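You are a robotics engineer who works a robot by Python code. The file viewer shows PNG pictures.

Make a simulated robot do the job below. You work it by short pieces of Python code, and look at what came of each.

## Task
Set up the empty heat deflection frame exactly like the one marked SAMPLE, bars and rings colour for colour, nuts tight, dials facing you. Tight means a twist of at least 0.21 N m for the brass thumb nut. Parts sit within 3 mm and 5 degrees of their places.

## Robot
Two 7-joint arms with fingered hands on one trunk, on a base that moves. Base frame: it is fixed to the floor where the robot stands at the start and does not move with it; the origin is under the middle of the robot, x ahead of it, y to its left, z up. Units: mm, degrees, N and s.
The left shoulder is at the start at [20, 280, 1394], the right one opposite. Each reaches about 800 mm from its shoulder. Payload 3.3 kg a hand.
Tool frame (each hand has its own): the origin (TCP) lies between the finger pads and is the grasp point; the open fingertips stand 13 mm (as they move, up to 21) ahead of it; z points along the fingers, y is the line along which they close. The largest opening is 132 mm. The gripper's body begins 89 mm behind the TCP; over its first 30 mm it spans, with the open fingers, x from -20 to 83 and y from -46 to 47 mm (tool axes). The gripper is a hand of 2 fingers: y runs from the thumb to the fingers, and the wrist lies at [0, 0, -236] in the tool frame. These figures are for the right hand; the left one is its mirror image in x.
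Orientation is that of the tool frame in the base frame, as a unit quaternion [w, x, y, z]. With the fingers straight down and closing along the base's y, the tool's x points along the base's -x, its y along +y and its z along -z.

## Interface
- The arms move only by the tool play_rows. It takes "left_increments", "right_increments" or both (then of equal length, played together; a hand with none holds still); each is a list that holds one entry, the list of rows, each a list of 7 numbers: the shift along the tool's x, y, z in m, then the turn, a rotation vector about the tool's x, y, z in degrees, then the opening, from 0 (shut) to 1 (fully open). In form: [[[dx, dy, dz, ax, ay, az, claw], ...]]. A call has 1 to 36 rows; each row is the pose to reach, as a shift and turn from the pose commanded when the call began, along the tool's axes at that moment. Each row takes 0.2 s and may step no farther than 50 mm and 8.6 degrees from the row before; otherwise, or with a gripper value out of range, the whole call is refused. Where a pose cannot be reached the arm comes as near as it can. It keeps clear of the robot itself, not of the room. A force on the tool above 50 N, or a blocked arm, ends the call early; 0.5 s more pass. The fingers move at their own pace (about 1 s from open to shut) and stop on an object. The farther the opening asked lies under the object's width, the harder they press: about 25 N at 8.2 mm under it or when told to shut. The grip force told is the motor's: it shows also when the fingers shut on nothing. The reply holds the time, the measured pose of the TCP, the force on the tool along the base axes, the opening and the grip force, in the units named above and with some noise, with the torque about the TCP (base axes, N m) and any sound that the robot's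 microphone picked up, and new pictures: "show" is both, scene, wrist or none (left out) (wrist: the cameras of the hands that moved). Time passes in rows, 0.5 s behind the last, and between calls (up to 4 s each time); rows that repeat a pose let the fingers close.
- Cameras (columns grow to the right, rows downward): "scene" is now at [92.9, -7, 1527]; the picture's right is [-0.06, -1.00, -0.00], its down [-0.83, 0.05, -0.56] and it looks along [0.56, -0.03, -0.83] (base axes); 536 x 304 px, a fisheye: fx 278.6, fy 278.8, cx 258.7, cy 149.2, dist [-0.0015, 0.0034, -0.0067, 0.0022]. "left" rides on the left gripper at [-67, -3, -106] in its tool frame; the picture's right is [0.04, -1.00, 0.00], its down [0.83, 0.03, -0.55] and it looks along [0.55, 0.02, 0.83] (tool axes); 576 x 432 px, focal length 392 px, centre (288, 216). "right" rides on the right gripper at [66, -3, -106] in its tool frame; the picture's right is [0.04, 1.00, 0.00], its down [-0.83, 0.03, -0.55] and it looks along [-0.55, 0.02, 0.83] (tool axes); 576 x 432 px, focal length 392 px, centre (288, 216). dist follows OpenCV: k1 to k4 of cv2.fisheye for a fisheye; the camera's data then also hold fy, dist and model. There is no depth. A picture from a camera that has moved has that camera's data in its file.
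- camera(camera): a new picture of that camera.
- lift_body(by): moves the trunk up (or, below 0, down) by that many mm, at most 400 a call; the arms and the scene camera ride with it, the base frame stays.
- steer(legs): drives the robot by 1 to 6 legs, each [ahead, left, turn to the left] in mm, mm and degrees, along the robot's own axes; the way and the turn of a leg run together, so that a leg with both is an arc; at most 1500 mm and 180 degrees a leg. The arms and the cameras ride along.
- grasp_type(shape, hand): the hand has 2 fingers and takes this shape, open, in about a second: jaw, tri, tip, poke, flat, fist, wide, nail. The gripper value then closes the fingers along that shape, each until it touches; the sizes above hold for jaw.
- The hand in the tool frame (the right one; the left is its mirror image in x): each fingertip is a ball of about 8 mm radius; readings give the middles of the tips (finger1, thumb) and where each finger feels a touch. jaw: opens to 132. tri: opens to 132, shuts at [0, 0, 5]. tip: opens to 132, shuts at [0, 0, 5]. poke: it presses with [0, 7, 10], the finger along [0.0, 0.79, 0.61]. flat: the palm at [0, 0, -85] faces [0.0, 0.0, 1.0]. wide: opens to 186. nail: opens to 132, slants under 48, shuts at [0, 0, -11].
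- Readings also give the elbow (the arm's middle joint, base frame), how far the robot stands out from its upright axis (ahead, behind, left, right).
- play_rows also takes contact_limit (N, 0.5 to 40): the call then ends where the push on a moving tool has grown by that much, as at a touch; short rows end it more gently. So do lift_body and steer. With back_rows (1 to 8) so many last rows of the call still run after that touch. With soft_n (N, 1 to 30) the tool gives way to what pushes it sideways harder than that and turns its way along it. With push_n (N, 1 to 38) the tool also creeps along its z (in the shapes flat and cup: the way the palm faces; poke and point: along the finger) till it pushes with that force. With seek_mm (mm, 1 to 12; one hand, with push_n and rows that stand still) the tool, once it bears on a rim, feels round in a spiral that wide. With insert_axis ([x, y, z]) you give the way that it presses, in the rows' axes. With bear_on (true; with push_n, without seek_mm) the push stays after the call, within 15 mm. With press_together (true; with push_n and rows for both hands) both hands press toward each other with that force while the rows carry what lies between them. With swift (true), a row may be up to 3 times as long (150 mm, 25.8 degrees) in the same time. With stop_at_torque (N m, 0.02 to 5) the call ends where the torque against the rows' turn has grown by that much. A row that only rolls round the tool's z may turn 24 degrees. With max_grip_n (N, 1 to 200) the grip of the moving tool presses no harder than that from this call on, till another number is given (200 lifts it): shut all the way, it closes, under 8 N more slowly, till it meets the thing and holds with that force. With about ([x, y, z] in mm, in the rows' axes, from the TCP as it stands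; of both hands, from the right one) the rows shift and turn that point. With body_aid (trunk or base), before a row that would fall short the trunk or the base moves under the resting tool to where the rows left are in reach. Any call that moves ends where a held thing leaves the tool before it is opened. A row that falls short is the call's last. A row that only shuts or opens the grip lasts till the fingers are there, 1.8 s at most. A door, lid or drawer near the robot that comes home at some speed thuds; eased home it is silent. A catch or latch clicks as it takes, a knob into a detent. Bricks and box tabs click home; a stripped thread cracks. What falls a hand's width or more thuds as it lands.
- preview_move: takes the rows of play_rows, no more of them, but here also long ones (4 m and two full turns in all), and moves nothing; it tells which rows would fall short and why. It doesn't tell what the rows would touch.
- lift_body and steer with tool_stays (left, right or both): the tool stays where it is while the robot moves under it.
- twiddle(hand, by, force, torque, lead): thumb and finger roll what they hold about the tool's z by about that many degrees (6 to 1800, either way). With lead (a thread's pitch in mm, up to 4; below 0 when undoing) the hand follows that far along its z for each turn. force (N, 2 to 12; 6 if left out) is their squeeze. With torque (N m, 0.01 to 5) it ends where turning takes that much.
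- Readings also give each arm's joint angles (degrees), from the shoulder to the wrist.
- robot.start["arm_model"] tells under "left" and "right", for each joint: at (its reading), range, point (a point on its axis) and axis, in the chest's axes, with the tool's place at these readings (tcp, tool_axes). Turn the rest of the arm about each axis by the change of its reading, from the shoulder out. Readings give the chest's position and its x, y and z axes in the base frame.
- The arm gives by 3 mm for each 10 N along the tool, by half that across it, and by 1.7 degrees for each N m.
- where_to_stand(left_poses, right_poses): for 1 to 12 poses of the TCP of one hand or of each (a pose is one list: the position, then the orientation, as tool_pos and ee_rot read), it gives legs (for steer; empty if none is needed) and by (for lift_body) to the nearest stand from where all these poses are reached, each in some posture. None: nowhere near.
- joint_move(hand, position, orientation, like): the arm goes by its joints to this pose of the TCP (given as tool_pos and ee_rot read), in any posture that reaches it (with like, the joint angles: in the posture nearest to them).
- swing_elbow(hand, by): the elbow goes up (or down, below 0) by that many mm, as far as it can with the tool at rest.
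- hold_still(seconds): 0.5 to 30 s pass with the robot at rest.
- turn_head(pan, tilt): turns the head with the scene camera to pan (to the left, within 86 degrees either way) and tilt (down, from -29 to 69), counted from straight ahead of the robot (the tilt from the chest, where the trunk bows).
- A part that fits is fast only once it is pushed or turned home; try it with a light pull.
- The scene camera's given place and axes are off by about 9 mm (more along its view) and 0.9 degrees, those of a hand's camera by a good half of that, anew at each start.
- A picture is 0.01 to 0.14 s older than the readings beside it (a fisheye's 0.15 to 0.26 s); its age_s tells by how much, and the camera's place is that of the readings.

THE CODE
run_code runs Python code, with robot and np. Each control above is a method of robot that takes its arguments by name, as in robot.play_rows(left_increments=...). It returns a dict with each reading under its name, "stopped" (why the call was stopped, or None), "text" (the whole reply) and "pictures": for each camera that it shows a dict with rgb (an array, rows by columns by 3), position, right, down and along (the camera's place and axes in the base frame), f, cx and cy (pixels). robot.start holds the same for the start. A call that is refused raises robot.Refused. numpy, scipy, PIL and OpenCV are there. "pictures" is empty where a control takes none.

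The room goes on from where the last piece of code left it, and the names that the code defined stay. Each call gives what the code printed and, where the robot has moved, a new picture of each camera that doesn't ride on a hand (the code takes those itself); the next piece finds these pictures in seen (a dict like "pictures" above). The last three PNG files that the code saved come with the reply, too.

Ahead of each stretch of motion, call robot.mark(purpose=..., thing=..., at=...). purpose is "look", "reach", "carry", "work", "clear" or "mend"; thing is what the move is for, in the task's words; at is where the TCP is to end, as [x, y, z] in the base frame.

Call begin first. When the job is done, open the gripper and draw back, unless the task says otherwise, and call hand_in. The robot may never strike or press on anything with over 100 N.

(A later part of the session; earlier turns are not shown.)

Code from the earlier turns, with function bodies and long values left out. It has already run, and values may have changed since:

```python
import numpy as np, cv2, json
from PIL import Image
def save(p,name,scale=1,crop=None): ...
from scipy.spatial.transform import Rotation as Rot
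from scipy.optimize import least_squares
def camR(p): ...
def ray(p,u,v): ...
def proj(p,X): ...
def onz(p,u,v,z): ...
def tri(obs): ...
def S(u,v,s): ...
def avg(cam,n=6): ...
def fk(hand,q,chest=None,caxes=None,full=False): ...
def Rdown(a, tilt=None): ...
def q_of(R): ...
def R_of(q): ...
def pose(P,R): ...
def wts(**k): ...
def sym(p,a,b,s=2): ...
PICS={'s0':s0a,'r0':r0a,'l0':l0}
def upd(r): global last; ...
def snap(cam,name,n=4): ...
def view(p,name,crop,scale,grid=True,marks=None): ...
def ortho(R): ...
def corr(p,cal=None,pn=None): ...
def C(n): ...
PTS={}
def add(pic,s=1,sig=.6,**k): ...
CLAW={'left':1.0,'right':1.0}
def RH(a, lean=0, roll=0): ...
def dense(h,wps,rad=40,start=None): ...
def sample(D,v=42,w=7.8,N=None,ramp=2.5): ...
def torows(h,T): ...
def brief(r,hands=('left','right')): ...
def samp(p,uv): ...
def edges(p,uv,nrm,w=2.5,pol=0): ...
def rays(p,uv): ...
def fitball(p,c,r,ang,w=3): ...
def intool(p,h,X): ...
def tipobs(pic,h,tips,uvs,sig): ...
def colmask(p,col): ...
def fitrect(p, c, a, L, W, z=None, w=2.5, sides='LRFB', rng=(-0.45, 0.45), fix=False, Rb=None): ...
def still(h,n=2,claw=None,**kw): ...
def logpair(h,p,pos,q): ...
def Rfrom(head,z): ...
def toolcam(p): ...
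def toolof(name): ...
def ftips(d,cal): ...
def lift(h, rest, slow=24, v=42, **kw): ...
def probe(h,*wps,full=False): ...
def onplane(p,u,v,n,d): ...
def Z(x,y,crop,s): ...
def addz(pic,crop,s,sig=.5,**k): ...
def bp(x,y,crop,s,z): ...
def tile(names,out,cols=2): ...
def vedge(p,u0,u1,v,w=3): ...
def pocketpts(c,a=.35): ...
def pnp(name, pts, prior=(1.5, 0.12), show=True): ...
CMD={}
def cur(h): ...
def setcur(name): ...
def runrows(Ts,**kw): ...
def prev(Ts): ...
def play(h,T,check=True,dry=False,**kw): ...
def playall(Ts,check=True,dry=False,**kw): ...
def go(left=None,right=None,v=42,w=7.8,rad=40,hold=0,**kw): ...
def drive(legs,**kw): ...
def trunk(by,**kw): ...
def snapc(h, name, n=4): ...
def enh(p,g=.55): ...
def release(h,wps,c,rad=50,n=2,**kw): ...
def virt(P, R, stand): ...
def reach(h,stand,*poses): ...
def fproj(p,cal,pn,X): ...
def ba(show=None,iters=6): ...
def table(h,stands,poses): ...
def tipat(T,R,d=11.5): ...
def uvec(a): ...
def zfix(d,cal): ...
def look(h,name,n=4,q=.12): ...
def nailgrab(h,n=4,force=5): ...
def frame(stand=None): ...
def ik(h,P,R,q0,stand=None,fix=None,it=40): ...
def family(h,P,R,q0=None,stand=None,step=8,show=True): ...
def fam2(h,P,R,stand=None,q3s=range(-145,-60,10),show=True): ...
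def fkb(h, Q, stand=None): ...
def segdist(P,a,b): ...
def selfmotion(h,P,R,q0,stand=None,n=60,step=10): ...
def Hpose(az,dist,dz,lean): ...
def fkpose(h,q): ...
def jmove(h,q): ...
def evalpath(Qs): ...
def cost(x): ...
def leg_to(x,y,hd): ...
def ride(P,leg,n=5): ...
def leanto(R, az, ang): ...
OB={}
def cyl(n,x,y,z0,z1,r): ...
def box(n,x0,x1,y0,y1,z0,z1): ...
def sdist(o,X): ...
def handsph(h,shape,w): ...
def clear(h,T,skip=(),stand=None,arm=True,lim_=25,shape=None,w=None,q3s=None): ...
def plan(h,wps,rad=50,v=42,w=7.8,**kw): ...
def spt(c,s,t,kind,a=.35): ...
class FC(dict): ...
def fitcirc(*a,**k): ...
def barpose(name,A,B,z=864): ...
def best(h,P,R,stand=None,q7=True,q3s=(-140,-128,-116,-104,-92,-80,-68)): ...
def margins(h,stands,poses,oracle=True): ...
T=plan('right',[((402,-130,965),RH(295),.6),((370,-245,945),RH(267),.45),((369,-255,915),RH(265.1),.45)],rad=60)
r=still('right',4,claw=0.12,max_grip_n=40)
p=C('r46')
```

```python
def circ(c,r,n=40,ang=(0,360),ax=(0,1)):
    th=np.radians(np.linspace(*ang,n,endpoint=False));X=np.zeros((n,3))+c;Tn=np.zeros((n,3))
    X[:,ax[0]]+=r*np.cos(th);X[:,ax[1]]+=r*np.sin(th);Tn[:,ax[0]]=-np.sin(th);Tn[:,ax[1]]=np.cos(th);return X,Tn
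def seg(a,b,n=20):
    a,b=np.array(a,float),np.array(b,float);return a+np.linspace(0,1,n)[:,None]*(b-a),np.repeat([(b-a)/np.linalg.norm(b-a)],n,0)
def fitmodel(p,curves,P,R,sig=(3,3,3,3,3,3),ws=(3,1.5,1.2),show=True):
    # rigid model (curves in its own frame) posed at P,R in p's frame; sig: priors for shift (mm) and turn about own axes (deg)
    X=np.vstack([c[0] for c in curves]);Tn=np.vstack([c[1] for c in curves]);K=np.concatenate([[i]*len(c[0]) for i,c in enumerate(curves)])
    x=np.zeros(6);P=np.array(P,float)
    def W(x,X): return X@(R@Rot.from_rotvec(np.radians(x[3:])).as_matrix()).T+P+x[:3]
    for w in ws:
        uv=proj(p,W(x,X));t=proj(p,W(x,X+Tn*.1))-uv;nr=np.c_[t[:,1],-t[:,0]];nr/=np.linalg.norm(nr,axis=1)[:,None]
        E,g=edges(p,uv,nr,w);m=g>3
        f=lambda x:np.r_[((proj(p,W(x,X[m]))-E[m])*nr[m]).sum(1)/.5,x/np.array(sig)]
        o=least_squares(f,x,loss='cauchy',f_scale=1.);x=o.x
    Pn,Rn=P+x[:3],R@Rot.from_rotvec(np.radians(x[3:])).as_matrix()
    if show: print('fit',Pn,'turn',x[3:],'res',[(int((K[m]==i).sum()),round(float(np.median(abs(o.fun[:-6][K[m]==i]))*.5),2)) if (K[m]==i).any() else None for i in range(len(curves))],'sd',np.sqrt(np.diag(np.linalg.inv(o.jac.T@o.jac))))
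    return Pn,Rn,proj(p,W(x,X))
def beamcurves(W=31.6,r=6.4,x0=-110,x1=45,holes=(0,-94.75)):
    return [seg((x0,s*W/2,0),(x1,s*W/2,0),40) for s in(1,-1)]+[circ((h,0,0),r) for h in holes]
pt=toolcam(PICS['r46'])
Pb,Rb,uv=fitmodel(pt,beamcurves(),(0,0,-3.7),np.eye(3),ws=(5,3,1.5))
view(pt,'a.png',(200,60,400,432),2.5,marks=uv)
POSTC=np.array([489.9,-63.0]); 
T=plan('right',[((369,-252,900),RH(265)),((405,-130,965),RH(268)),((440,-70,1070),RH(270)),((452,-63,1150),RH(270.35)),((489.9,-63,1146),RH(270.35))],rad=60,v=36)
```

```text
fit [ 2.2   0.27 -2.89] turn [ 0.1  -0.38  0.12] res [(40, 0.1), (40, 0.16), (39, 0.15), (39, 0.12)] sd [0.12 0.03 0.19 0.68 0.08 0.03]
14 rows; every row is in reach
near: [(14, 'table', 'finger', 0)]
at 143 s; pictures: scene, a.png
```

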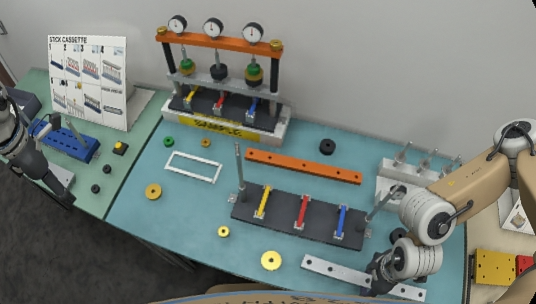

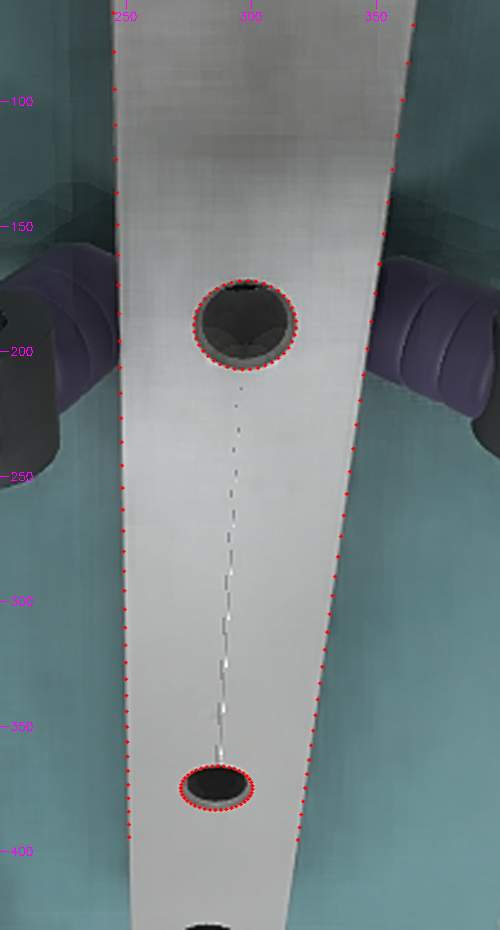

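```python
robot.mark(purpose='carry',thing='silver guide beam',at=[490,-63,1142])
r=lift('right',[((405,-130,965),RH(268)),((440,-70,1070),RH(270)),((455,-62,1142),RH(270.35))],v=32,rad=60)
look('right','r47'); snap('scene','s47')
pt=toolcam(PICS['r47'])
Pb,Rb,uv=fitmodel(pt,beamcurves(),Pb,np.eye(3),ws=(5,3,1.5))
p=C('r47')
view(p,'a.png',(0,0,576,432),1.7,marks=np.vstack([uv,proj(p,[(489.2,83.7,1114),(489.2,83.7,1080),(489.2,83.7,949)])]))
```

```text
t 146.7 stopped: None
  right [453.3, -61.7, 1143.5] head -90.00 z [0.003, -0.003, -1.0] F [0.1, 0.8, -5.0] T [-0.01, -0.05, 0.04] open 29.0 grip 24.9 q [116.4, 9.9, -102.7, 118.3, -70.8, 18.8, 38.7]
  | right_touch: [[0.1, 16.4, 3.5], [0.1, -15.3, 3.9]]
  | right joints allow a turn about the tool's z of: [130.0, -210.0]
r47 cam-cmd [-0.85 -0.26  1.3 ] read-cmd [-1.7  0.3  1.5] rot [-0.23 -0.17 -0.44]
fit [ 2.56  0.51 -1.91] turn [ 0.33 -3.38 -0.07] res [(40, 0.18), (40, 0.27), (38, 0.19), (21, 0.44)] sd [0.16 0.04 0.28 1.13 0.13 0.05]
at 147 s; pictures: scene, a.png
```

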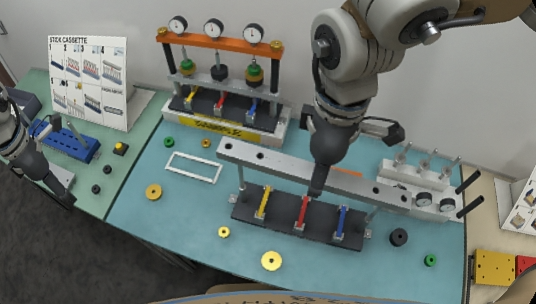

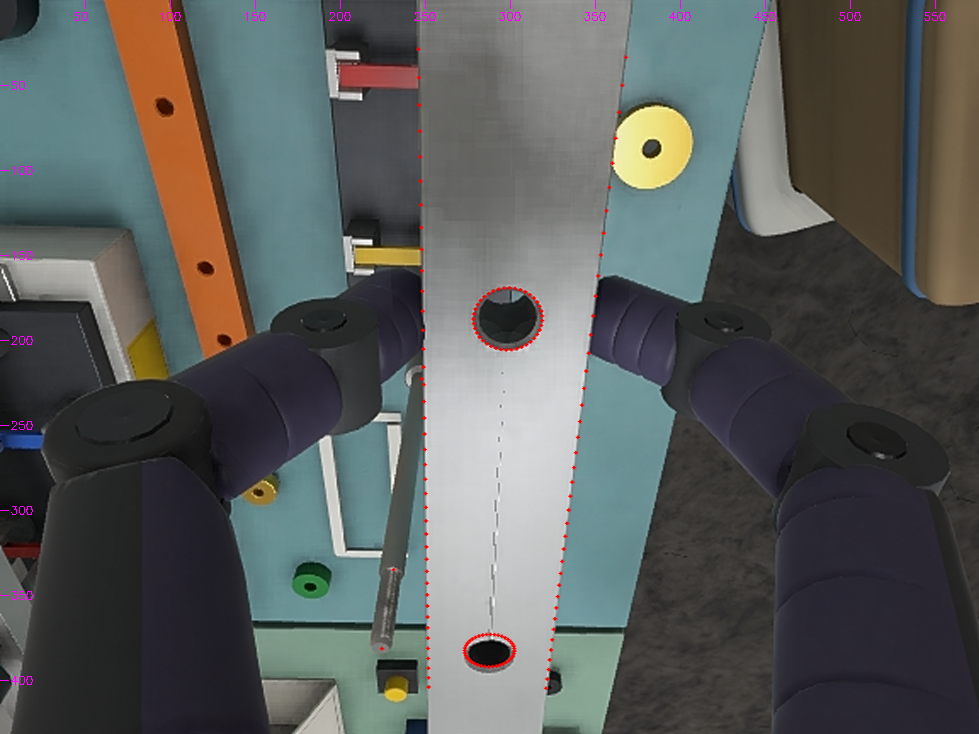

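```python
pt=toolcam(PICS['r47'])
Pb,Rb,uv=fitmodel(pt,beamcurves(),(2.3,.5,-2.9),Rot.from_euler('y',-4.5,degrees=True).as_matrix(),ws=(3,2,1.5))
look('right','r48')
pt=toolcam(PICS['r48'])
Pb2,Rb2,uv=fitmodel(pt,beamcurves(),Pb,Rb,ws=(3,2,1.5))
print(np.degrees(Rot.from_matrix(Rb).as_rotvec()),np.degrees(Rot.from_matrix(Rb2).as_rotvec()))
view(pt,'a.png',(200,130,400,432),3,marks=uv)
```

```text
fit [ 2.29  0.56 -1.44] turn [ 1.3  -0.15 -0.02] res [(40, 0.27), (39, 0.12), (39, 0.18), (38, 0.17)] sd [0.15 0.03 0.25 0.8  0.11 0.03]
r48 cam-cmd [-0.38 -0.21  0.7 ] read-cmd [-1.23  0.35  0.9 ] rot [ 0. -0. -0.]
fit [ 2.29  0.56 -1.45] turn [ 0.08  0.   -0.  ] res [(40, 0.27), (39, 0.12), (39, 0.18), (38, 0.16)] sd [0.15 0.03 0.25 0.79 0.11 0.03]
[ 1.3  -4.65  0.03] [ 1.38 -4.65  0.04]
at 147 s; pictures: a.png
```

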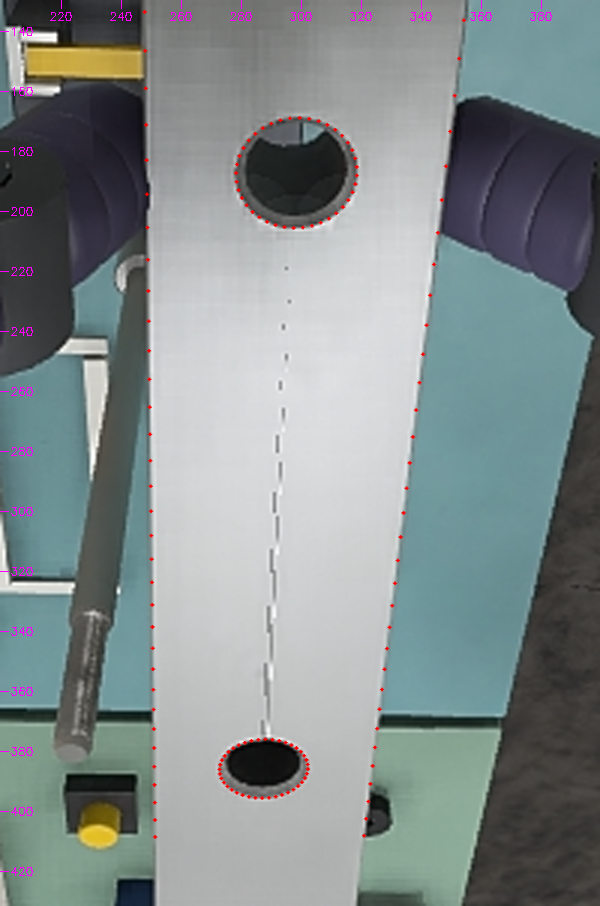

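```python
p=C('r48')
for n,z,r in (('or1',875.3,5.5),('or2',875.3,5.5),('or3',875.3,5.5),('yelM',872,22.5),('greenL',873,16),('nutB',875,13)):
    o=fitcirc(p,[*PTS[n][:2],z],r,w=3); print(n,PTS[n],o and (o['X'],round(o['r'],2),round(o['rms'],2),o['n']))
L=np.array([489.2,83.7])
mk=np.vstack([proj(p,circ((*L,1114),3,16)[0]),proj(p,circ((*L,1080),5,16)[0]),proj(p,circ((*L,949),9,16)[0])])
view(p,'a.png',(205,320,255,392),12,marks=mk)
mk2=proj(p,[PTS[k] for k in('B2wl','B2wr')]+[PTS[k]+[-.6,94.75,0] for k in('B2wl','B2wr')])
view(p,'b.png',(180,20,260,240),4.5,marks=np.vstack([mk,mk2]))
```

```text
or1 [625.39 108.68 875.88] (array([625.55, 108.17, 875.3 ]), np.float64(4.47), 0.09, 60)
or2 [627.29  56.72 875.85] (array([627.56,  56.31, 875.3 ]), np.float64(4.54), 0.22, 60)
or3 [631.17 -38.05 875.68] (array([630.73, -38.18, 875.3 ]), np.float64(4.58), 0.16, 60)
yelM [363.46 -25.03 871.8 ] (array([364.03, -24.77, 872.  ]), np.float64(22.95), 0.09, 55)
greenL [595.87 356.33 875.2 ] (array([597.59, 358.93, 873.  ]), np.float64(16.05), 0.11, 58)
nutB [619.17 242.9  881.74] (array([619.61, 243.25, 875.  ]), np.float64(8.9), 0.31, 50)
at 147 s; pictures: a.png, b.png
```

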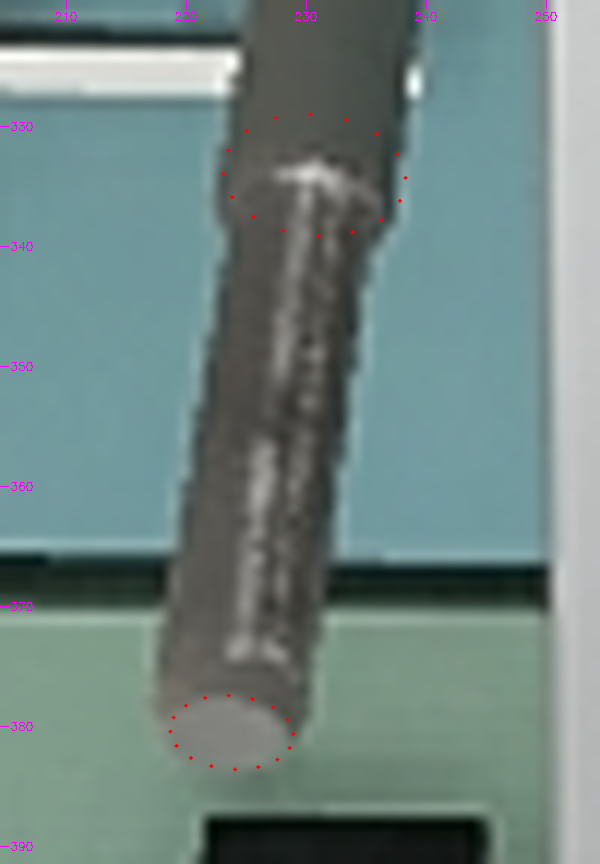

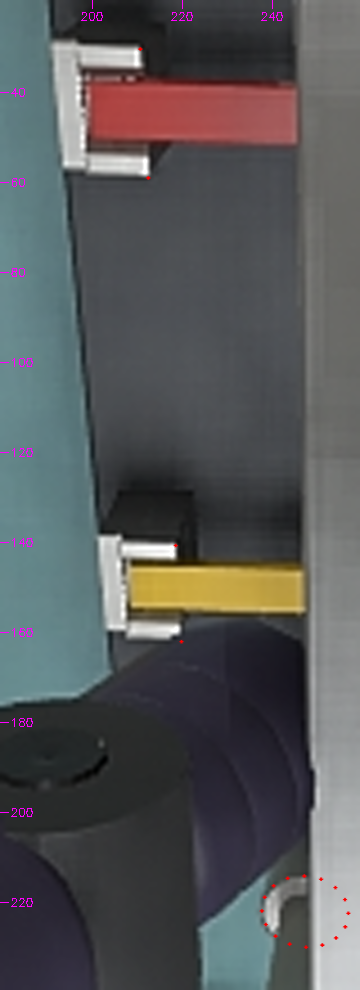

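```python
Pb=np.array([2.4,.56,-1.6]);Rb=Rot.from_euler('yz',[-4.3,.07],degrees=True).as_matrix()
def held(Pw,Rw,Pb,Rb):
    R=Rw@Rb.T;return np.array(Pw,float)-R@Pb,R
BC=np.array([490.0,-63.2]);BH=270.35
w=[held((*BC+[-18,0],1146),RH(BH),Pb,Rb),held((*BC,1146),RH(BH),Pb,Rb),held((*BC,1138),RH(BH),Pb,Rb)]
print(cur('right')[0],[a[0] for a in w])
robot.mark(purpose='carry',thing='silver guide beam',at=[490,-61,966])
go(right=w,v=14,w=2,rad=8)
look('right','r49')
pt=toolcam(PICS['r49'])
Pb2,Rb2,uv=fitmodel(pt,beamcurves(),Pb2,Rb2,ws=(3,2,1.5),sig=(3,3,3,1,3,3))
P,R=cur('right');print('beam',P+R@Pb2,np.degrees(Rot.from_matrix(RH(BH).T@R@Rb2).as_rotvec()))
snap('scene','s49');view(C('s49'),'a.png',(200,90,440,240),4,marks=proj(C('s49'),[(489.2,83.7,1114),(490.9,-210.4,1114)]))
view(pt,'b.png',(0,0,576,432),1.5)
```

```text
[ 454.27  -62.08 1142.93] [array([ 472.54,  -60.92, 1144.22]), array([ 490.54,  -60.92, 1144.22]), array([ 490.54,  -60.92, 1136.22])]
t 148.2 stopped: None
  right [488.7, -60.6, 1135.3] head -89.60 z [0.003, -0.071, -0.997] F [0.2, 0.1, -5.6] T [0.01, 0.0, 0.01] open 29.0 grip 25.2 q [118.5, 6.5, -111.3, 107.8, -68.2, 23.4, 28.9]
  | right_touch: [[-0.3, 17.6, 3.8], [0.5, -14.8, 4.2]]
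  | right joints allow a turn about the tool's z of: [140.0, -210.0]
r49 cam-cmd [-1.    1.76 -0.47] read-cmd [-1.84  0.32 -0.92] rot [ 0.3  -0.05  0.02]
fit [ 2.61  0.55 -1.89] turn [-0.65  0.4  -0.07] res [(40, 0.27), (40, 0.23), (38, 0.18), (24, 0.75)] sd [0.15 0.04 0.24 1.06 0.11 0.04]
beam [ 489.48  -62.78 1138.03] [ 0.78 -0.25 -0.17]
at 148 s; pictures: scene, a.png, b.png
```

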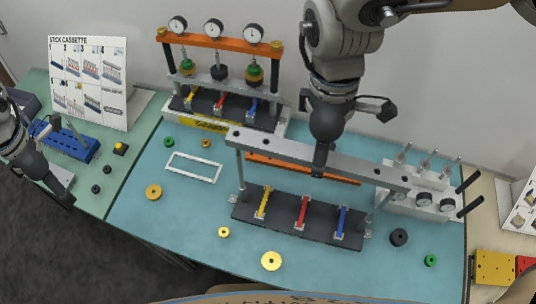

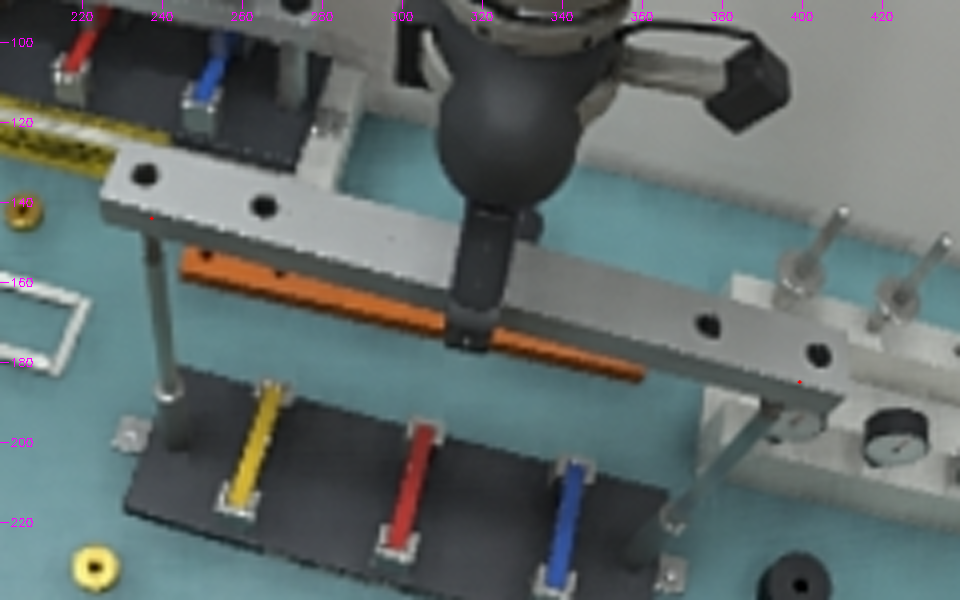

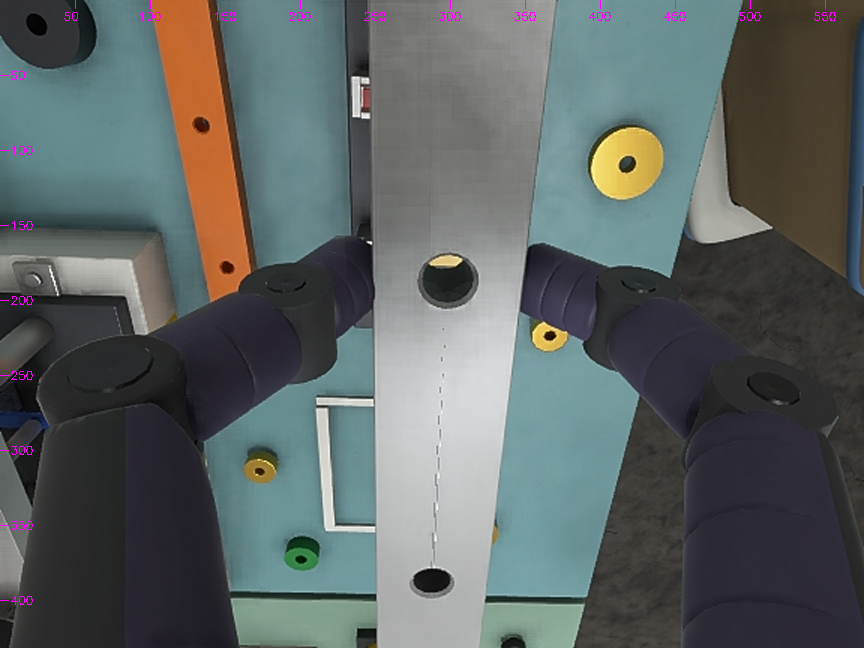

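```python
LM={'or1':(875.3,4.5),'or2':(875.3,4.5),'or3':(875.3,4.5),'yelM':(872,22.9),'greenL':(873,16),'nutF':(875,13),'blackB':(879.6,22.5)}
def circs(name,names,ref,w=3):
    p=C(name);o={}
    for n in names:
        z,r=LM[n];f=fitcirc(p,[*ref[n][:2],z],r,w=w)
        if f: o[n]=f;print(name,n,f['X'],round(f['r'],2),round(f['rms'],2),f['n'])
    return o
A=circs('r48',['or2','or3','yelM','greenL'],{**PTS,'greenL':np.array([597.6,358.9])})
B=circs('r49',['or2','or3','yelM','greenL'],{k:v['X'] for k,v in A.items()})
pnp('r49',[(A[k]['X'],B[k]['uv']) for k in B]);P,R=toolof('r49')
print('tool',P,'beam',P+R@Pb2,np.degrees(Rot.from_matrix(RH(BH).T@R@Rb2).as_rotvec()))
ps=C('s49');Pw=P+R@Pb2;Rw=R@Rb2
for s in(-147,-94.75,94.75,147):
    X=Pw+Rw@[s,0,0];f=fitcirc(ps,X,6,w=2,pol=1);print(s,X,f['X'],f['r'])
```

```text
r48 or2 [627.55  56.32 875.3 ] 4.54 0.22 60
r48 or3 [630.73 -38.18 875.3 ] 4.58 0.16 60
r48 yelM [364.03 -24.77 872.  ] 22.95 0.09 55
r48 greenL [597.59 358.93 873.  ] 16.05 0.11 58
r49 or2 [627.85  57.51 875.3 ] 4.69 0.22 60
r49 or3 [631.51 -37.73 875.3 ] 4.81 0.22 60
r49 yelM [364.05 -24.42 872.  ] 22.93 0.07 60
r49 greenL [597.03 360.41 873.  ] 16.12 0.11 59
r49 pose fix [ 0.38 -1.38 -0.61 -0.02 -0.   -0.09] px res [-0.2 -0.3  0.3  0.2  0.1 -0.1 -0.3  0. ]
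tool [ 489.92  -60.54 1135.15] beam [ 489.39  -63.02 1137.21] [ 0.74 -0.25 -0.09]
-147 [ 488.26   83.98 1137.85] [ 494.3    86.92 1137.85] 5.748227099627105
-94.75 [ 488.66   31.73 1137.63] [ 493.29   33.89 1137.63] 5.402994707169987
94.75 [ 490.12 -157.76 1136.8 ] [ 491.36 -157.89 1136.8 ] 5.443636474668389
147 [ 490.52 -210.01 1136.58] [ 491.44 -209.42 1136.58] 5.853991600308906
at 148 s; pictures: none, as the robot has not moved
```

```python
for n in('s44','s47','s49'): print(n,C(n)['position'],C(n)['along'])
ps=C('s44')
pts=[(489.2,83.7,1114),(490.9,-210.4,1114),(489.2,83.7,1080),(490.9,-210.4,1080),(489.2,83.7,949),(490.9,-210.4,949)]
def tiles(items,file,half=14,scale=10,cols=4):
    ims=[]
    for p,uv,mk in items:
        u,v=int(round(uv[0])),int(round(uv[1]));crop=(max(u-half,0),max(v-half,0),u+half,v+half)
        view(p,'/tmp/t.png',crop,scale,marks=mk);im=np.array(Image.open('/tmp/t.png'));o=np.zeros((2*half*scale+4,2*half*scale+4,3),np.uint8);o[:im.shape[0],:im.shape[1]]=im;ims.append(o)
    while len(ims)%cols: ims.append(ims[0]*0)
    Image.fromarray(np.vstack([np.hstack(ims[i:i+cols]) for i in range(0,len(ims),cols)])).save(file)
p9=C('s49');H=[Pw+Rw@[s,0,0] for s in(-147,147)]
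tiles([(ps,proj(ps,X),proj(ps,pts)) for X in (pts[0],pts[1],pts[4],pts[5])]+[(p9,proj(p9,X),proj(p9,pts+H)) for X in (H[0],H[1],pts[4],pts[5])],'a.png')
```

```text
s44 [ 231.68  -37.36 1511.83] [ 0.54  0.17 -0.83]
s47 [ 232.08  -37.76 1512.43] [ 0.54  0.17 -0.83]
s49 [ 232.18  -37.56 1511.93] [ 0.54  0.17 -0.83]
at 148 s; pictures: t.png, a.png
```

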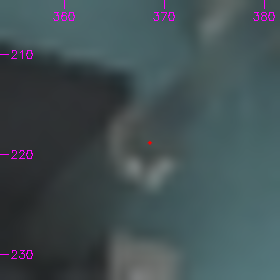

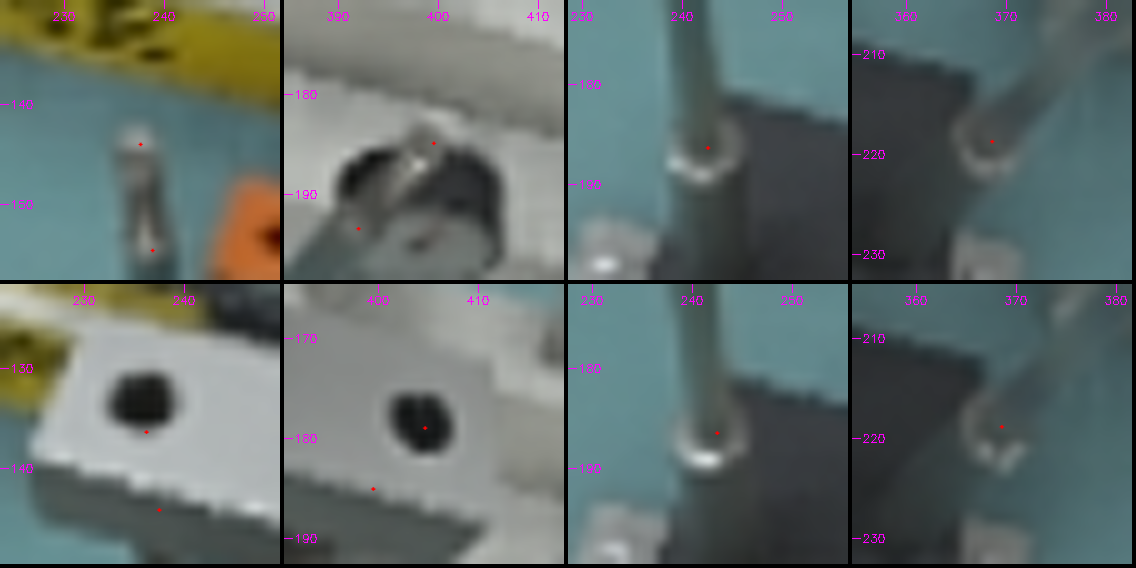

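```python
P,R=toolof('r49');CMD['right']=(P,R)
Rn=Rot.from_rotvec(np.radians([-0.4,0,0])).as_matrix()@R
print('beam x axis',(R@Rb2)[:,0],(Rn@Rb2)[:,0])
r=go(right=[(P+[.5,-.1,-16],Rn)],v=5,contact_limit=4)
look('right','r50');snap('scene','s50')
pt=toolcam(PICS['r50'])
Pb3,Rb3,uv=fitmodel(pt,beamcurves(),Pb2,Rot.from_euler('y',-4.65,degrees=True).as_matrix(),ws=(3,2,1.5),sig=(3,3,3,1,3,3))
print(np.degrees(Rot.from_matrix(Rb3).as_rotvec()))
view(C('s50'),'a.png',(200,90,440,240),4,marks=proj(C('s50'),pts[:2]))
```

```text
beam x axis [ 0.01 -1.   -0.  ] [ 0.01 -1.    0.  ]
t 149.7 stopped: None
  right [490.7, -59.4, 1119.4] head -89.60 z [0.003, -0.079, -0.997] F [0.7, 0.5, -5.3] T [0.01, 0.01, -0.03] open 29.0 grip 25.2 q [116.4, 5.6, -112.6, 107.0, -67.7, 21.3, 28.8]
  | right_touch: [[0.6, 17.2, 3.2], [0.2, -14.7, 3.9]]
  | right joints allow a turn about the tool's z of: [140.0, -210.0]
r50 cam-cmd [0.68 0.05 0.8 ] read-cmd [0.28 1.24 0.25] rot [-0.16 -0.07  0.04]
fit [ 2.61  0.52 -1.75] turn [ 0.27  0.38 -0.11] res [(40, 0.28), (40, 0.2), (39, 0.21), (21, 0.53)] sd [0.14 0.03 0.23 0.82 0.12 0.04]
[ 0.27 -4.27 -0.1 ]
at 150 s; pictures: scene, a.png
```

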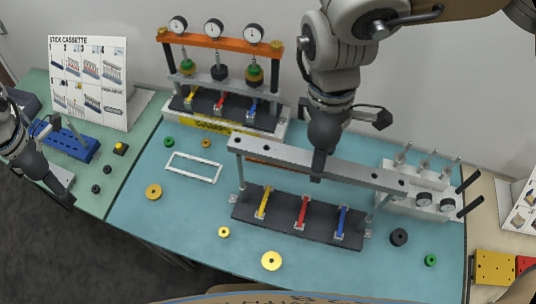

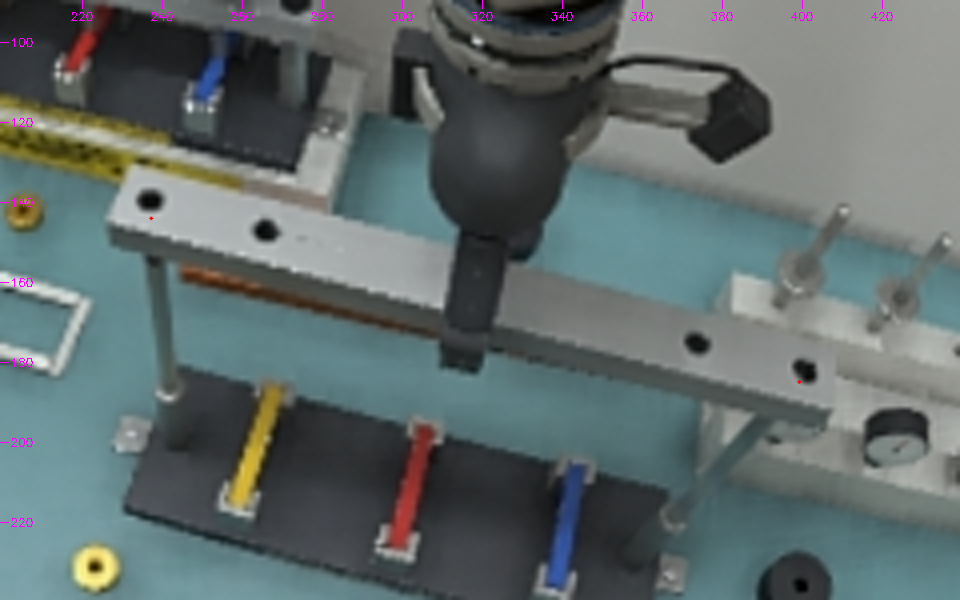

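```python
P,R=cur('right');print(P)
r=go(right=[(np.array([490.5,-60.6,962]),R)],v=8,contact_limit=7)
look('right','r51');snap('scene','s51')
pt=toolcam(PICS['r51'])
Pb3,Rb3,uv=fitmodel(pt,beamcurves(),Pb3,Rb3,ws=(3,2,1.5),sig=(3,3,3,1,3,3))
print(np.degrees(Rot.from_matrix(Rb3).as_rotvec()))
view(C('s51'),'a.png',(200,110,440,260),4,marks=proj(C('s51'),pts[:2]))
view(pt,'b.png',(0,0,576,432),1.5)
```

```text
[ 490.67  -60.49 1119.44]
t 156.8 stopped: stopped in row 22 (right hand): the force on the tool changed by as much as was asked; the commanded pose now lies on the row's line, as far along as the tool got
  right [491.4, -60.3, 968.3] head -89.60 z [0.003, -0.079, -0.997] F [-1.0, -0.1, -3.7] T [-0.02, -0.03, -0.04] open 27.8 grip 24.7 q [95.3, 0.0, -125.2, 95.7, -58.6, 3.4, 24.0]
  | right_touch: [[-0.5, 17.2, 3.9], [-0.1, -14.4, 3.3]]
  | right joints allow a turn about the tool's z of: [160.0, -200.0]
  | stopped in row 22 (right hand): the force on the tool changed by as much as was asked; the commanded pose now lies on the row's line, as far along as the tool got
r51 cam-read [-0.8  -0.08 -0.5 ]
fit [ 2.65  0.3  -1.57] turn [ 0.21 -0.52  0.21] res [(40, 0.12), (39, 0.29), (35, 0.15), (39, 0.17)] sd [0.14 0.03 0.22 0.65 0.1  0.03]
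[ 0.48 -4.79  0.11]
at 157 s; pictures: scene, a.png, b.png
```

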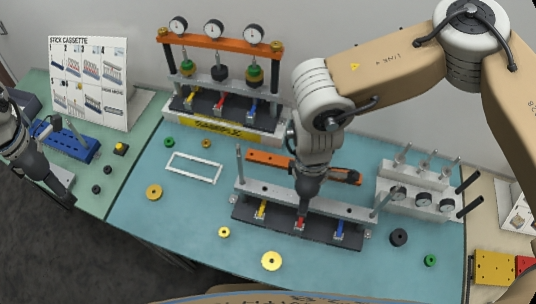

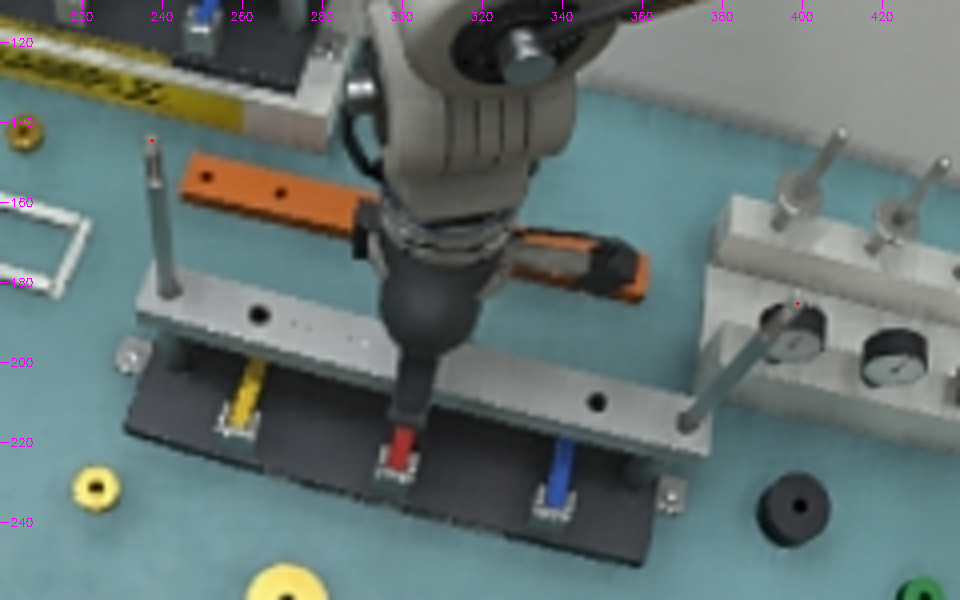

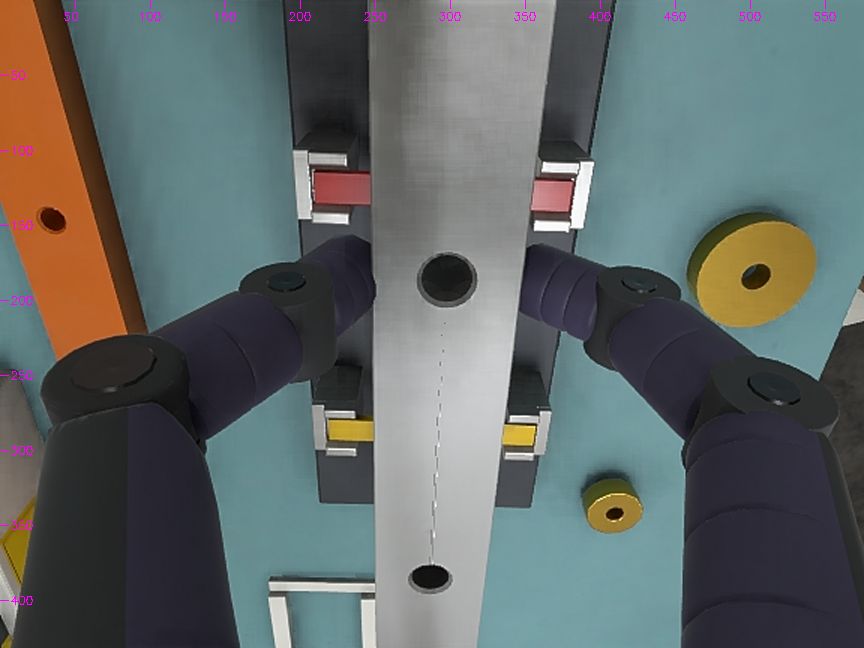

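```python
P,R=cur('right');print('beam',P+R@Pb3,np.degrees(Rot.from_matrix(RH(BH).T@R@Rb3).as_rotvec()))
box('beam',474,506,-226,100,949,970)
box('orange',608,655,-202,126,860,876)
wps=[((491,-61,1010),RH(270.35,3),.36),((570,-130,1060),RH(270),.3),((678,-276,1062),RH(270),.25),((681.4,-281.7,1042),RH(270),.25)]
c0=CLAW['right'];CLAW['right']=.36
T=plan('right',wps,rad=50,skip=('beam',));CLAW['right']=c0
```

```text
beam [490.52 -62.88 969.71] [ 0.6  -0.27  0.05]
11 rows; every row is in reach
near: [(19, 'rod1', 'finger', 10)]
at 157 s; pictures: scene
```

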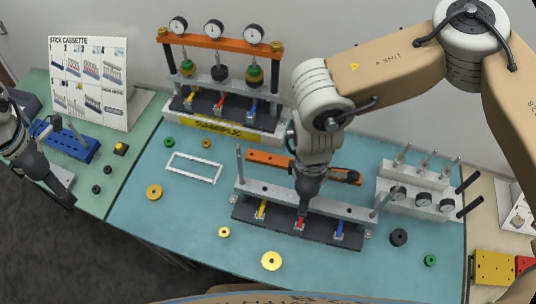

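```python
def rel2(h,wps,c,n=2,rad=50,v=42,w=7.8,skip=(),dry=False,**kw):
    P,R=cur(h);c0=CLAW[h];CLAW[h]=c
    try: T=plan(h,wps,rad=rad,v=v,w=w,skip=skip)
    finally: CLAW[h]=c0
    T=(np.vstack([[P]*n,T[0]]),np.concatenate([[R]*n,T[1]]),np.r_[[c]*n,T[2]])
    if dry: return T
    return play(h,T,**kw)
robot.mark(purpose='reach',thing='first rod',at=[681,-282,1011])
rel2('right',wps,.36,skip=('beam',))
look('right','r52');p=C('r52')
X=PTS['rod1']
mk=np.vstack([proj(p,circ((*X[:2],1018),3,16)[0]),proj(p,circ((*X[:2],950),18,30)[0])])
view(p,'a.png',(0,0,576,432),1.6,marks=mk)
uv=proj(p,(*X[:2],985));view(p,'b.png',(int(uv[0])-50,int(uv[1])-90,int(uv[0])+50,int(uv[1])+70),6,marks=mk)
```

```text
11 rows; every row is in reach
near: [(19, 'rod1', 'finger', 10)]
t 161.3 stopped: None
  right [682.5, -282.5, 1040.7] head -89.51 z [-0.001, 0.001, -1.0] F [-0.3, -0.3, 0.6] T [0.05, 0.0, 0.0] open 32.2 grip 0.1 q [105.7, 40.7, -127.7, 81.8, -64.2, 15.3, -29.8]
  | right joints allow a turn about the tool's z of: [210.0, -150.0]
r52 cam-cmd [ 1.65 -1.29 -0.44] read-cmd [ 1.1 -0.8 -1.3] rot [0.   0.06 0.49]
at 161 s; pictures: scene, a.png, b.png
```

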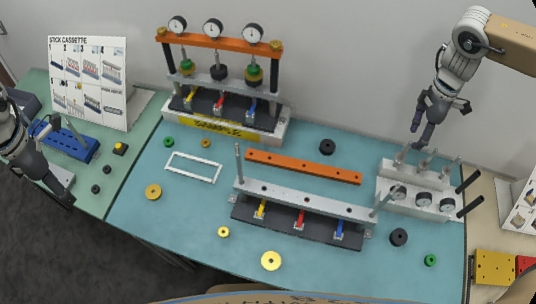

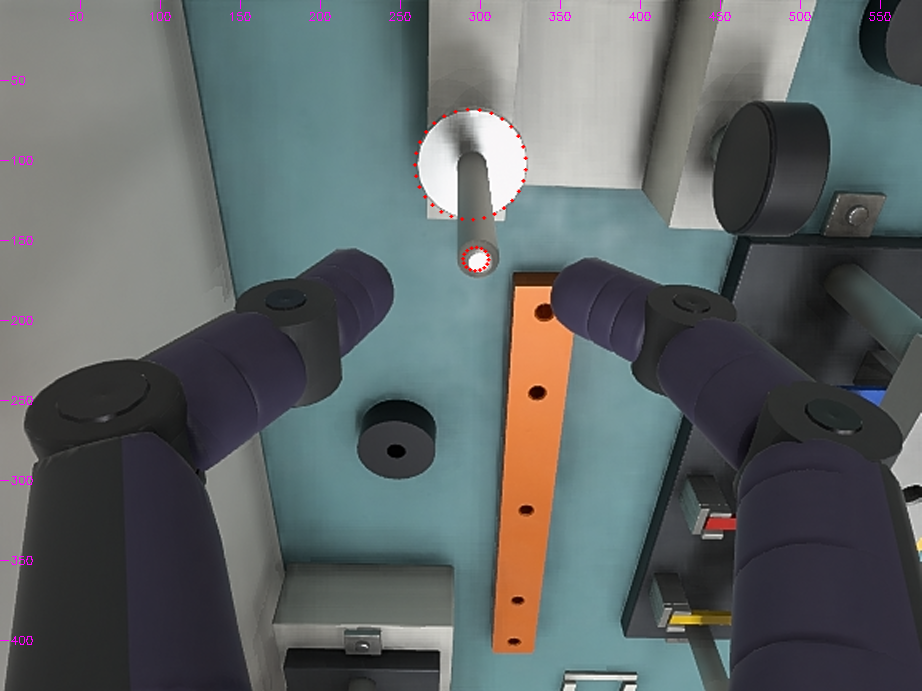

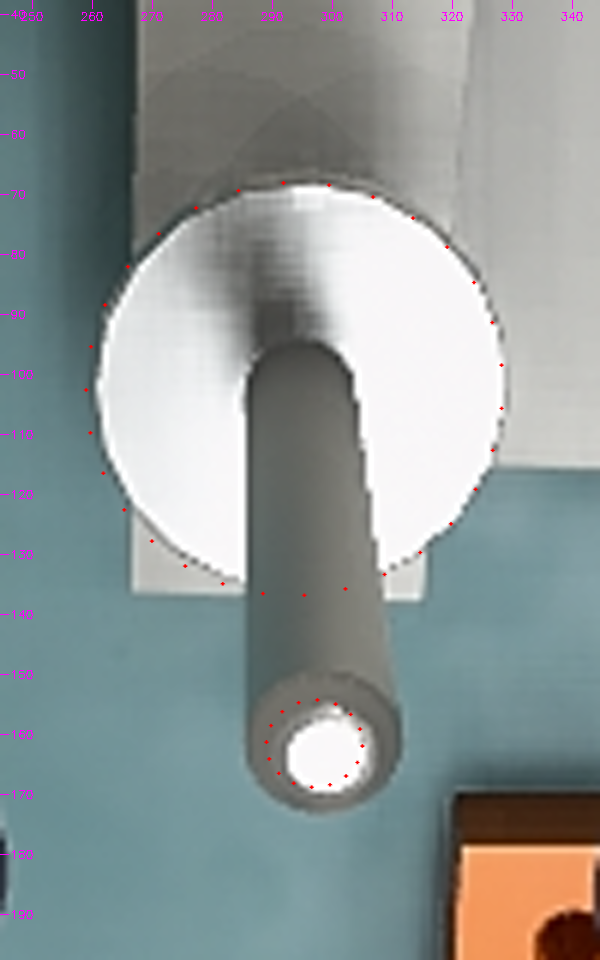

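```python
def rodfit(name,X,zt=1018,zc=950):
    p=C(name);a=fitcirc(p,[*X[:2],zt],2.6,w=4,pol=-1);b=fitcirc(p,[*X[:2],zc],17.6,w=4,pol=-1);c=fitcirc(p,[*a['X'][:2],zt-2],4.6,w=1.5)
    for k,o in(('top',a),('collar',b),('chamfer',c)): print(k,o['X'],round(o['r'],2),round(o['rms'],2),o['n'])
    return a['X'],b['X']
a,b=rodfit('r52',PTS['rod1'])
LM.update(or4=(875.3,4.5),or5=(875.3,4.5))
_=circs('r52',['or1','or2','or3','or4','or5','blackB'],PTS)
print(cur('right')[0])
```

```text
top [ 680.48 -280.84 1018.  ] 2.52 0.12 55
collar [ 680.82 -281.97  950.  ] 17.49 0.19 53
chamfer [ 680.68 -280.83 1016.  ] 5.01 0.11 56
r52 or1 [625.16 109.07 875.3 ] 4.32 0.15 60
r52 or2 [627.14  56.96 875.3 ] 4.32 0.08 60
r52 or3 [630.9  -38.15 875.3 ] 4.47 0.19 60
r52 or4 [ 634.47 -132.7   875.3 ] 5.02 0.14 60
r52 or5 [ 636.6  -184.57  875.3 ] 5.28 0.1 48
r52 blackB [713.06 -89.77 879.6 ] 22.94 0.12 58
[ 682.27 -282.37 1041.63]
at 161 s; pictures: none, as the robot has not moved
```

```python
def grab(h,P,R,c_open,c_shut,n=3,v=25,**kw):
    D=dense(h,[(P,R,c_open)],20);T=sample(D,v,N=sample(D,v))
    T=(np.vstack([T[0],[T[0][-1]]*n]),np.concatenate([T[1],[T[1][-1]]*n]),np.r_[T[2],[c_shut]*n])
    return play(h,T,**kw)
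r=grab('right',(680.6,-281.8,1012.5),RH(270),.16,0.0,n=3,max_grip_n=20)
look('right','r53');pt=toolcam(PICS['r53'])
view(pt,'a.png',(200,40,400,260),4)
```

```text
t 163.9 stopped: None
  right [680.5, -279.5, 1012.3] head -90.16 z [0.0, 0.0, -1.0] F [-0.3, -0.3, 0.5] T [0.03, 0.02, -0.02] open 4.3 grip 19.7 q [101.2, 40.0, -127.6, 80.1, -61.1, 13.3, -29.3]
  | left_mean force: [-0.01, 0.5, 0.06]
  | right_mean force: [-0.09, 0.12, -0.05]
  | right_touch: [[1.1, 4.6, 5.1], [0.3, -3.6, 3.9]]
  | right joints allow a turn about the tool's z of: [210.0, -150.0]
r53 cam-cmd [ 0.75 -1.23 -0.05] read-cmd [-0.1  2.3 -0.2] rot [0.03 0.06 0.01]
at 164 s; pictures: scene, a.png
```

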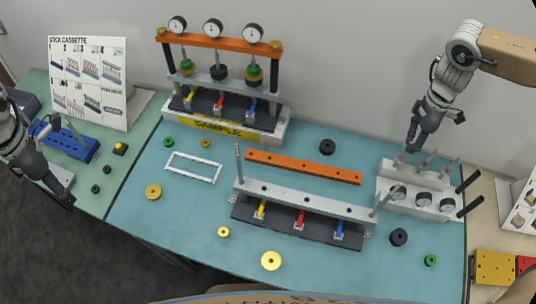

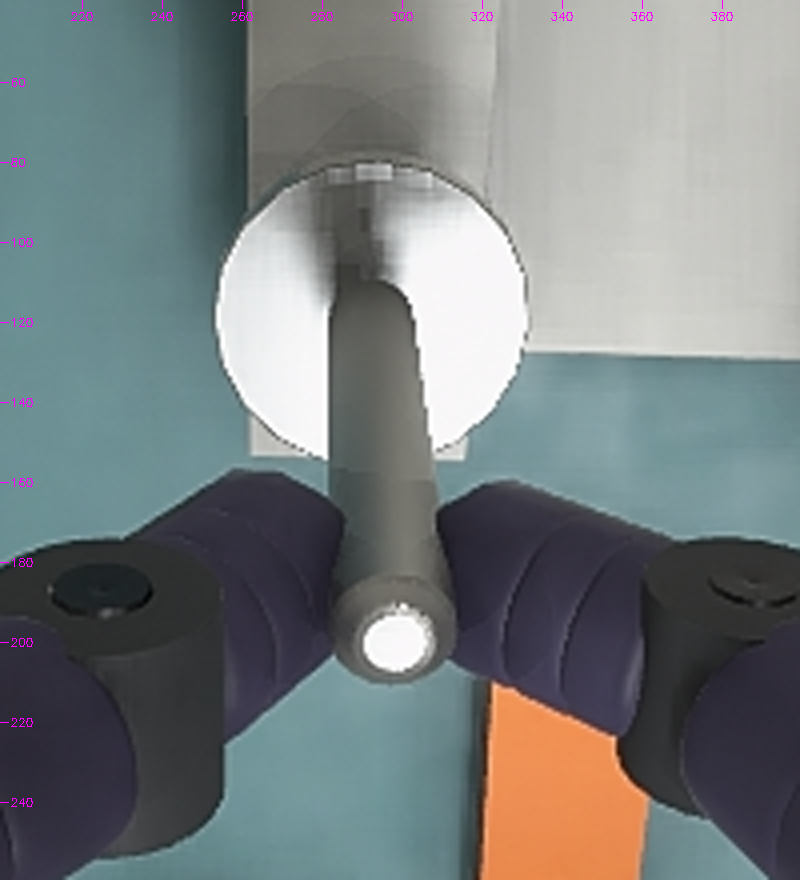

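```python
H2=np.array([490.3,-63.0]);ax_=np.array([-np.sin(np.radians(.35)),np.cos(np.radians(.35))])
HOLE={1:H2+94.75*ax_,2:H2,3:H2-94.75*ax_};print(HOLE)
for k in('rod1','collar1'): OB.pop(k,None)
P,R=cur('right')
robot.mark(purpose='carry',thing='first rod',at=[490,32,1047])
T=plan('right',[(P+[0,0,95],R),((600,-150,1140),RH(270)),((497,20,1145),RH(270)),((*HOLE[1],1135),RH(270))],rad=[30,50,10],v=38)
play('right',T)
look('right','r54');pt=toolcam(PICS['r54']);p=C('r54')
view(p,'a.png',(200,30,400,260),4,marks=proj(p,circ((*HOLE[1],970),6.4,16)[0]))
```

```text
{1: array([489.72,  31.75]), 2: array([490.3, -63. ]), 3: array([ 490.88, -157.75])}
15 rows; every row is in reach
near: []
t 168.0 stopped: None
  right [490.7, 34.4, 1134.7] head -90.16 z [0.001, -0.001, -1.0] F [-0.6, 0.8, -0.6] T [0.0, 0.01, -0.01] open 4.3 grip 19.7 q [112.8, -6.7, -107.4, 85.2, -71.7, 24.0, 22.2]
  | right_touch: [[1.4, 5.3, 5.2], [0.8, -4.7, 4.0]]
  | right joints allow a turn about the tool's z of: [150.0, -140.0]
r54 cam-cmd [ 1.47  2.18 -0.88] read-cmd [ 0.98  2.65 -0.3 ] rot [-0.01 -0.01 -0.06]
at 168 s; pictures: scene, a.png
```

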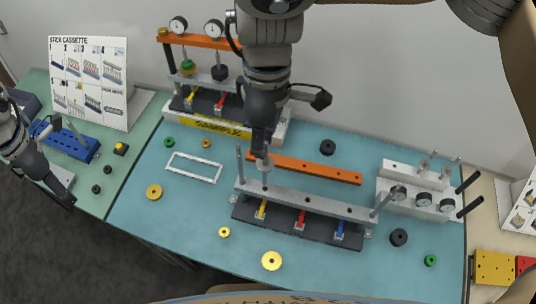

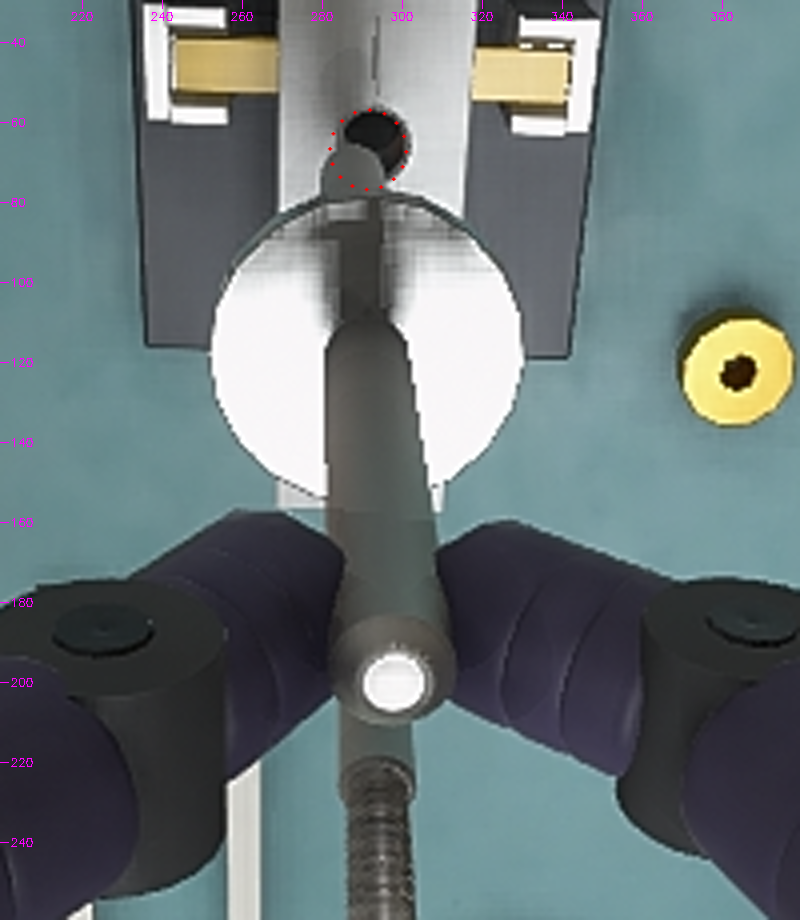

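```python
def rodtool(name,bot=None,zb=148):
    pt=toolcam(PICS[name])
    a=fitcirc(pt,[0.5,0,-5.5],5,w=4);b=fitcirc(pt,[0.5,0,62.5],17.5,w=5,pol=-1)
    a=fitcirc(pt,a['X'],5,w=1.5)
    d=(b['X']-a['X'])/(68.);c0=b['X']+d*(zb-62.5)
    c=fitcirc(pt,onz(pt,*bot,zb) if bot is not None else c0,5,w=2,ang=(-80,80))
    for k,o in(('top',a),('collar',b),('bottom',c)): print(k,o and (o['X'],round(o['r'],2),round(o['rms'],2),o['n']))
    print('extrapolated',c0)
    return a,b,c
a,b,c=rodtool('r53'if 0 else 'r54',(287.7,73.3))
rodtool('r53')
p=C('r54');f=fitcirc(p,(*HOLE[1],970),6.4,w=2,ang=(150,330));print(f['X'],f['r'],f['rms'])
print(fitrect(p,(490.3,-63,970),90.35,324,31.6,sides='LR',rng=(.2,.36)))
print(cur('right'))
view(p,'a.png',(270,45,315,95),16,marks=np.vstack([c['E'],f['E']]))
```

```text
top (array([ 1.15,  0.26, -5.5 ]), np.float64(5.04), 0.18, 49)
collar (array([ 1.52, -0.86, 62.5 ]), np.float64(17.62), 0.19, 52)
bottom (array([  0.64,  -1.97, 148.  ]), np.float64(4.99), 0.08, 54)
extrapolated [  2.    -2.27 148.  ]
top (array([ 1.19,  0.32, -5.5 ]), np.float64(5.02), 0.14, 52)
collar (array([ 1.22, -0.31, 62.5 ]), np.float64(17.59), 0.16, 50)
bottom (array([ -2.59,   1.17, 148.  ]), np.float64(8.23), 0.24, 55)
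extrapolated [  1.25  -1.09 148.  ]
[488.46  31.14 970.  ] 5.926219490375541 0.13103759188077035
(array([489.51, -63.01,  90.37, 324.  ,  31.53]), 0.05, {'L': 28, 'R': 26})
(array([ 490.33,   32.78, 1134.67]), array([[-0., -1.,  0.],
       [-1.,  0., -0.],
       [ 0., -0., -1.]]))
at 168 s; pictures: a.png
```

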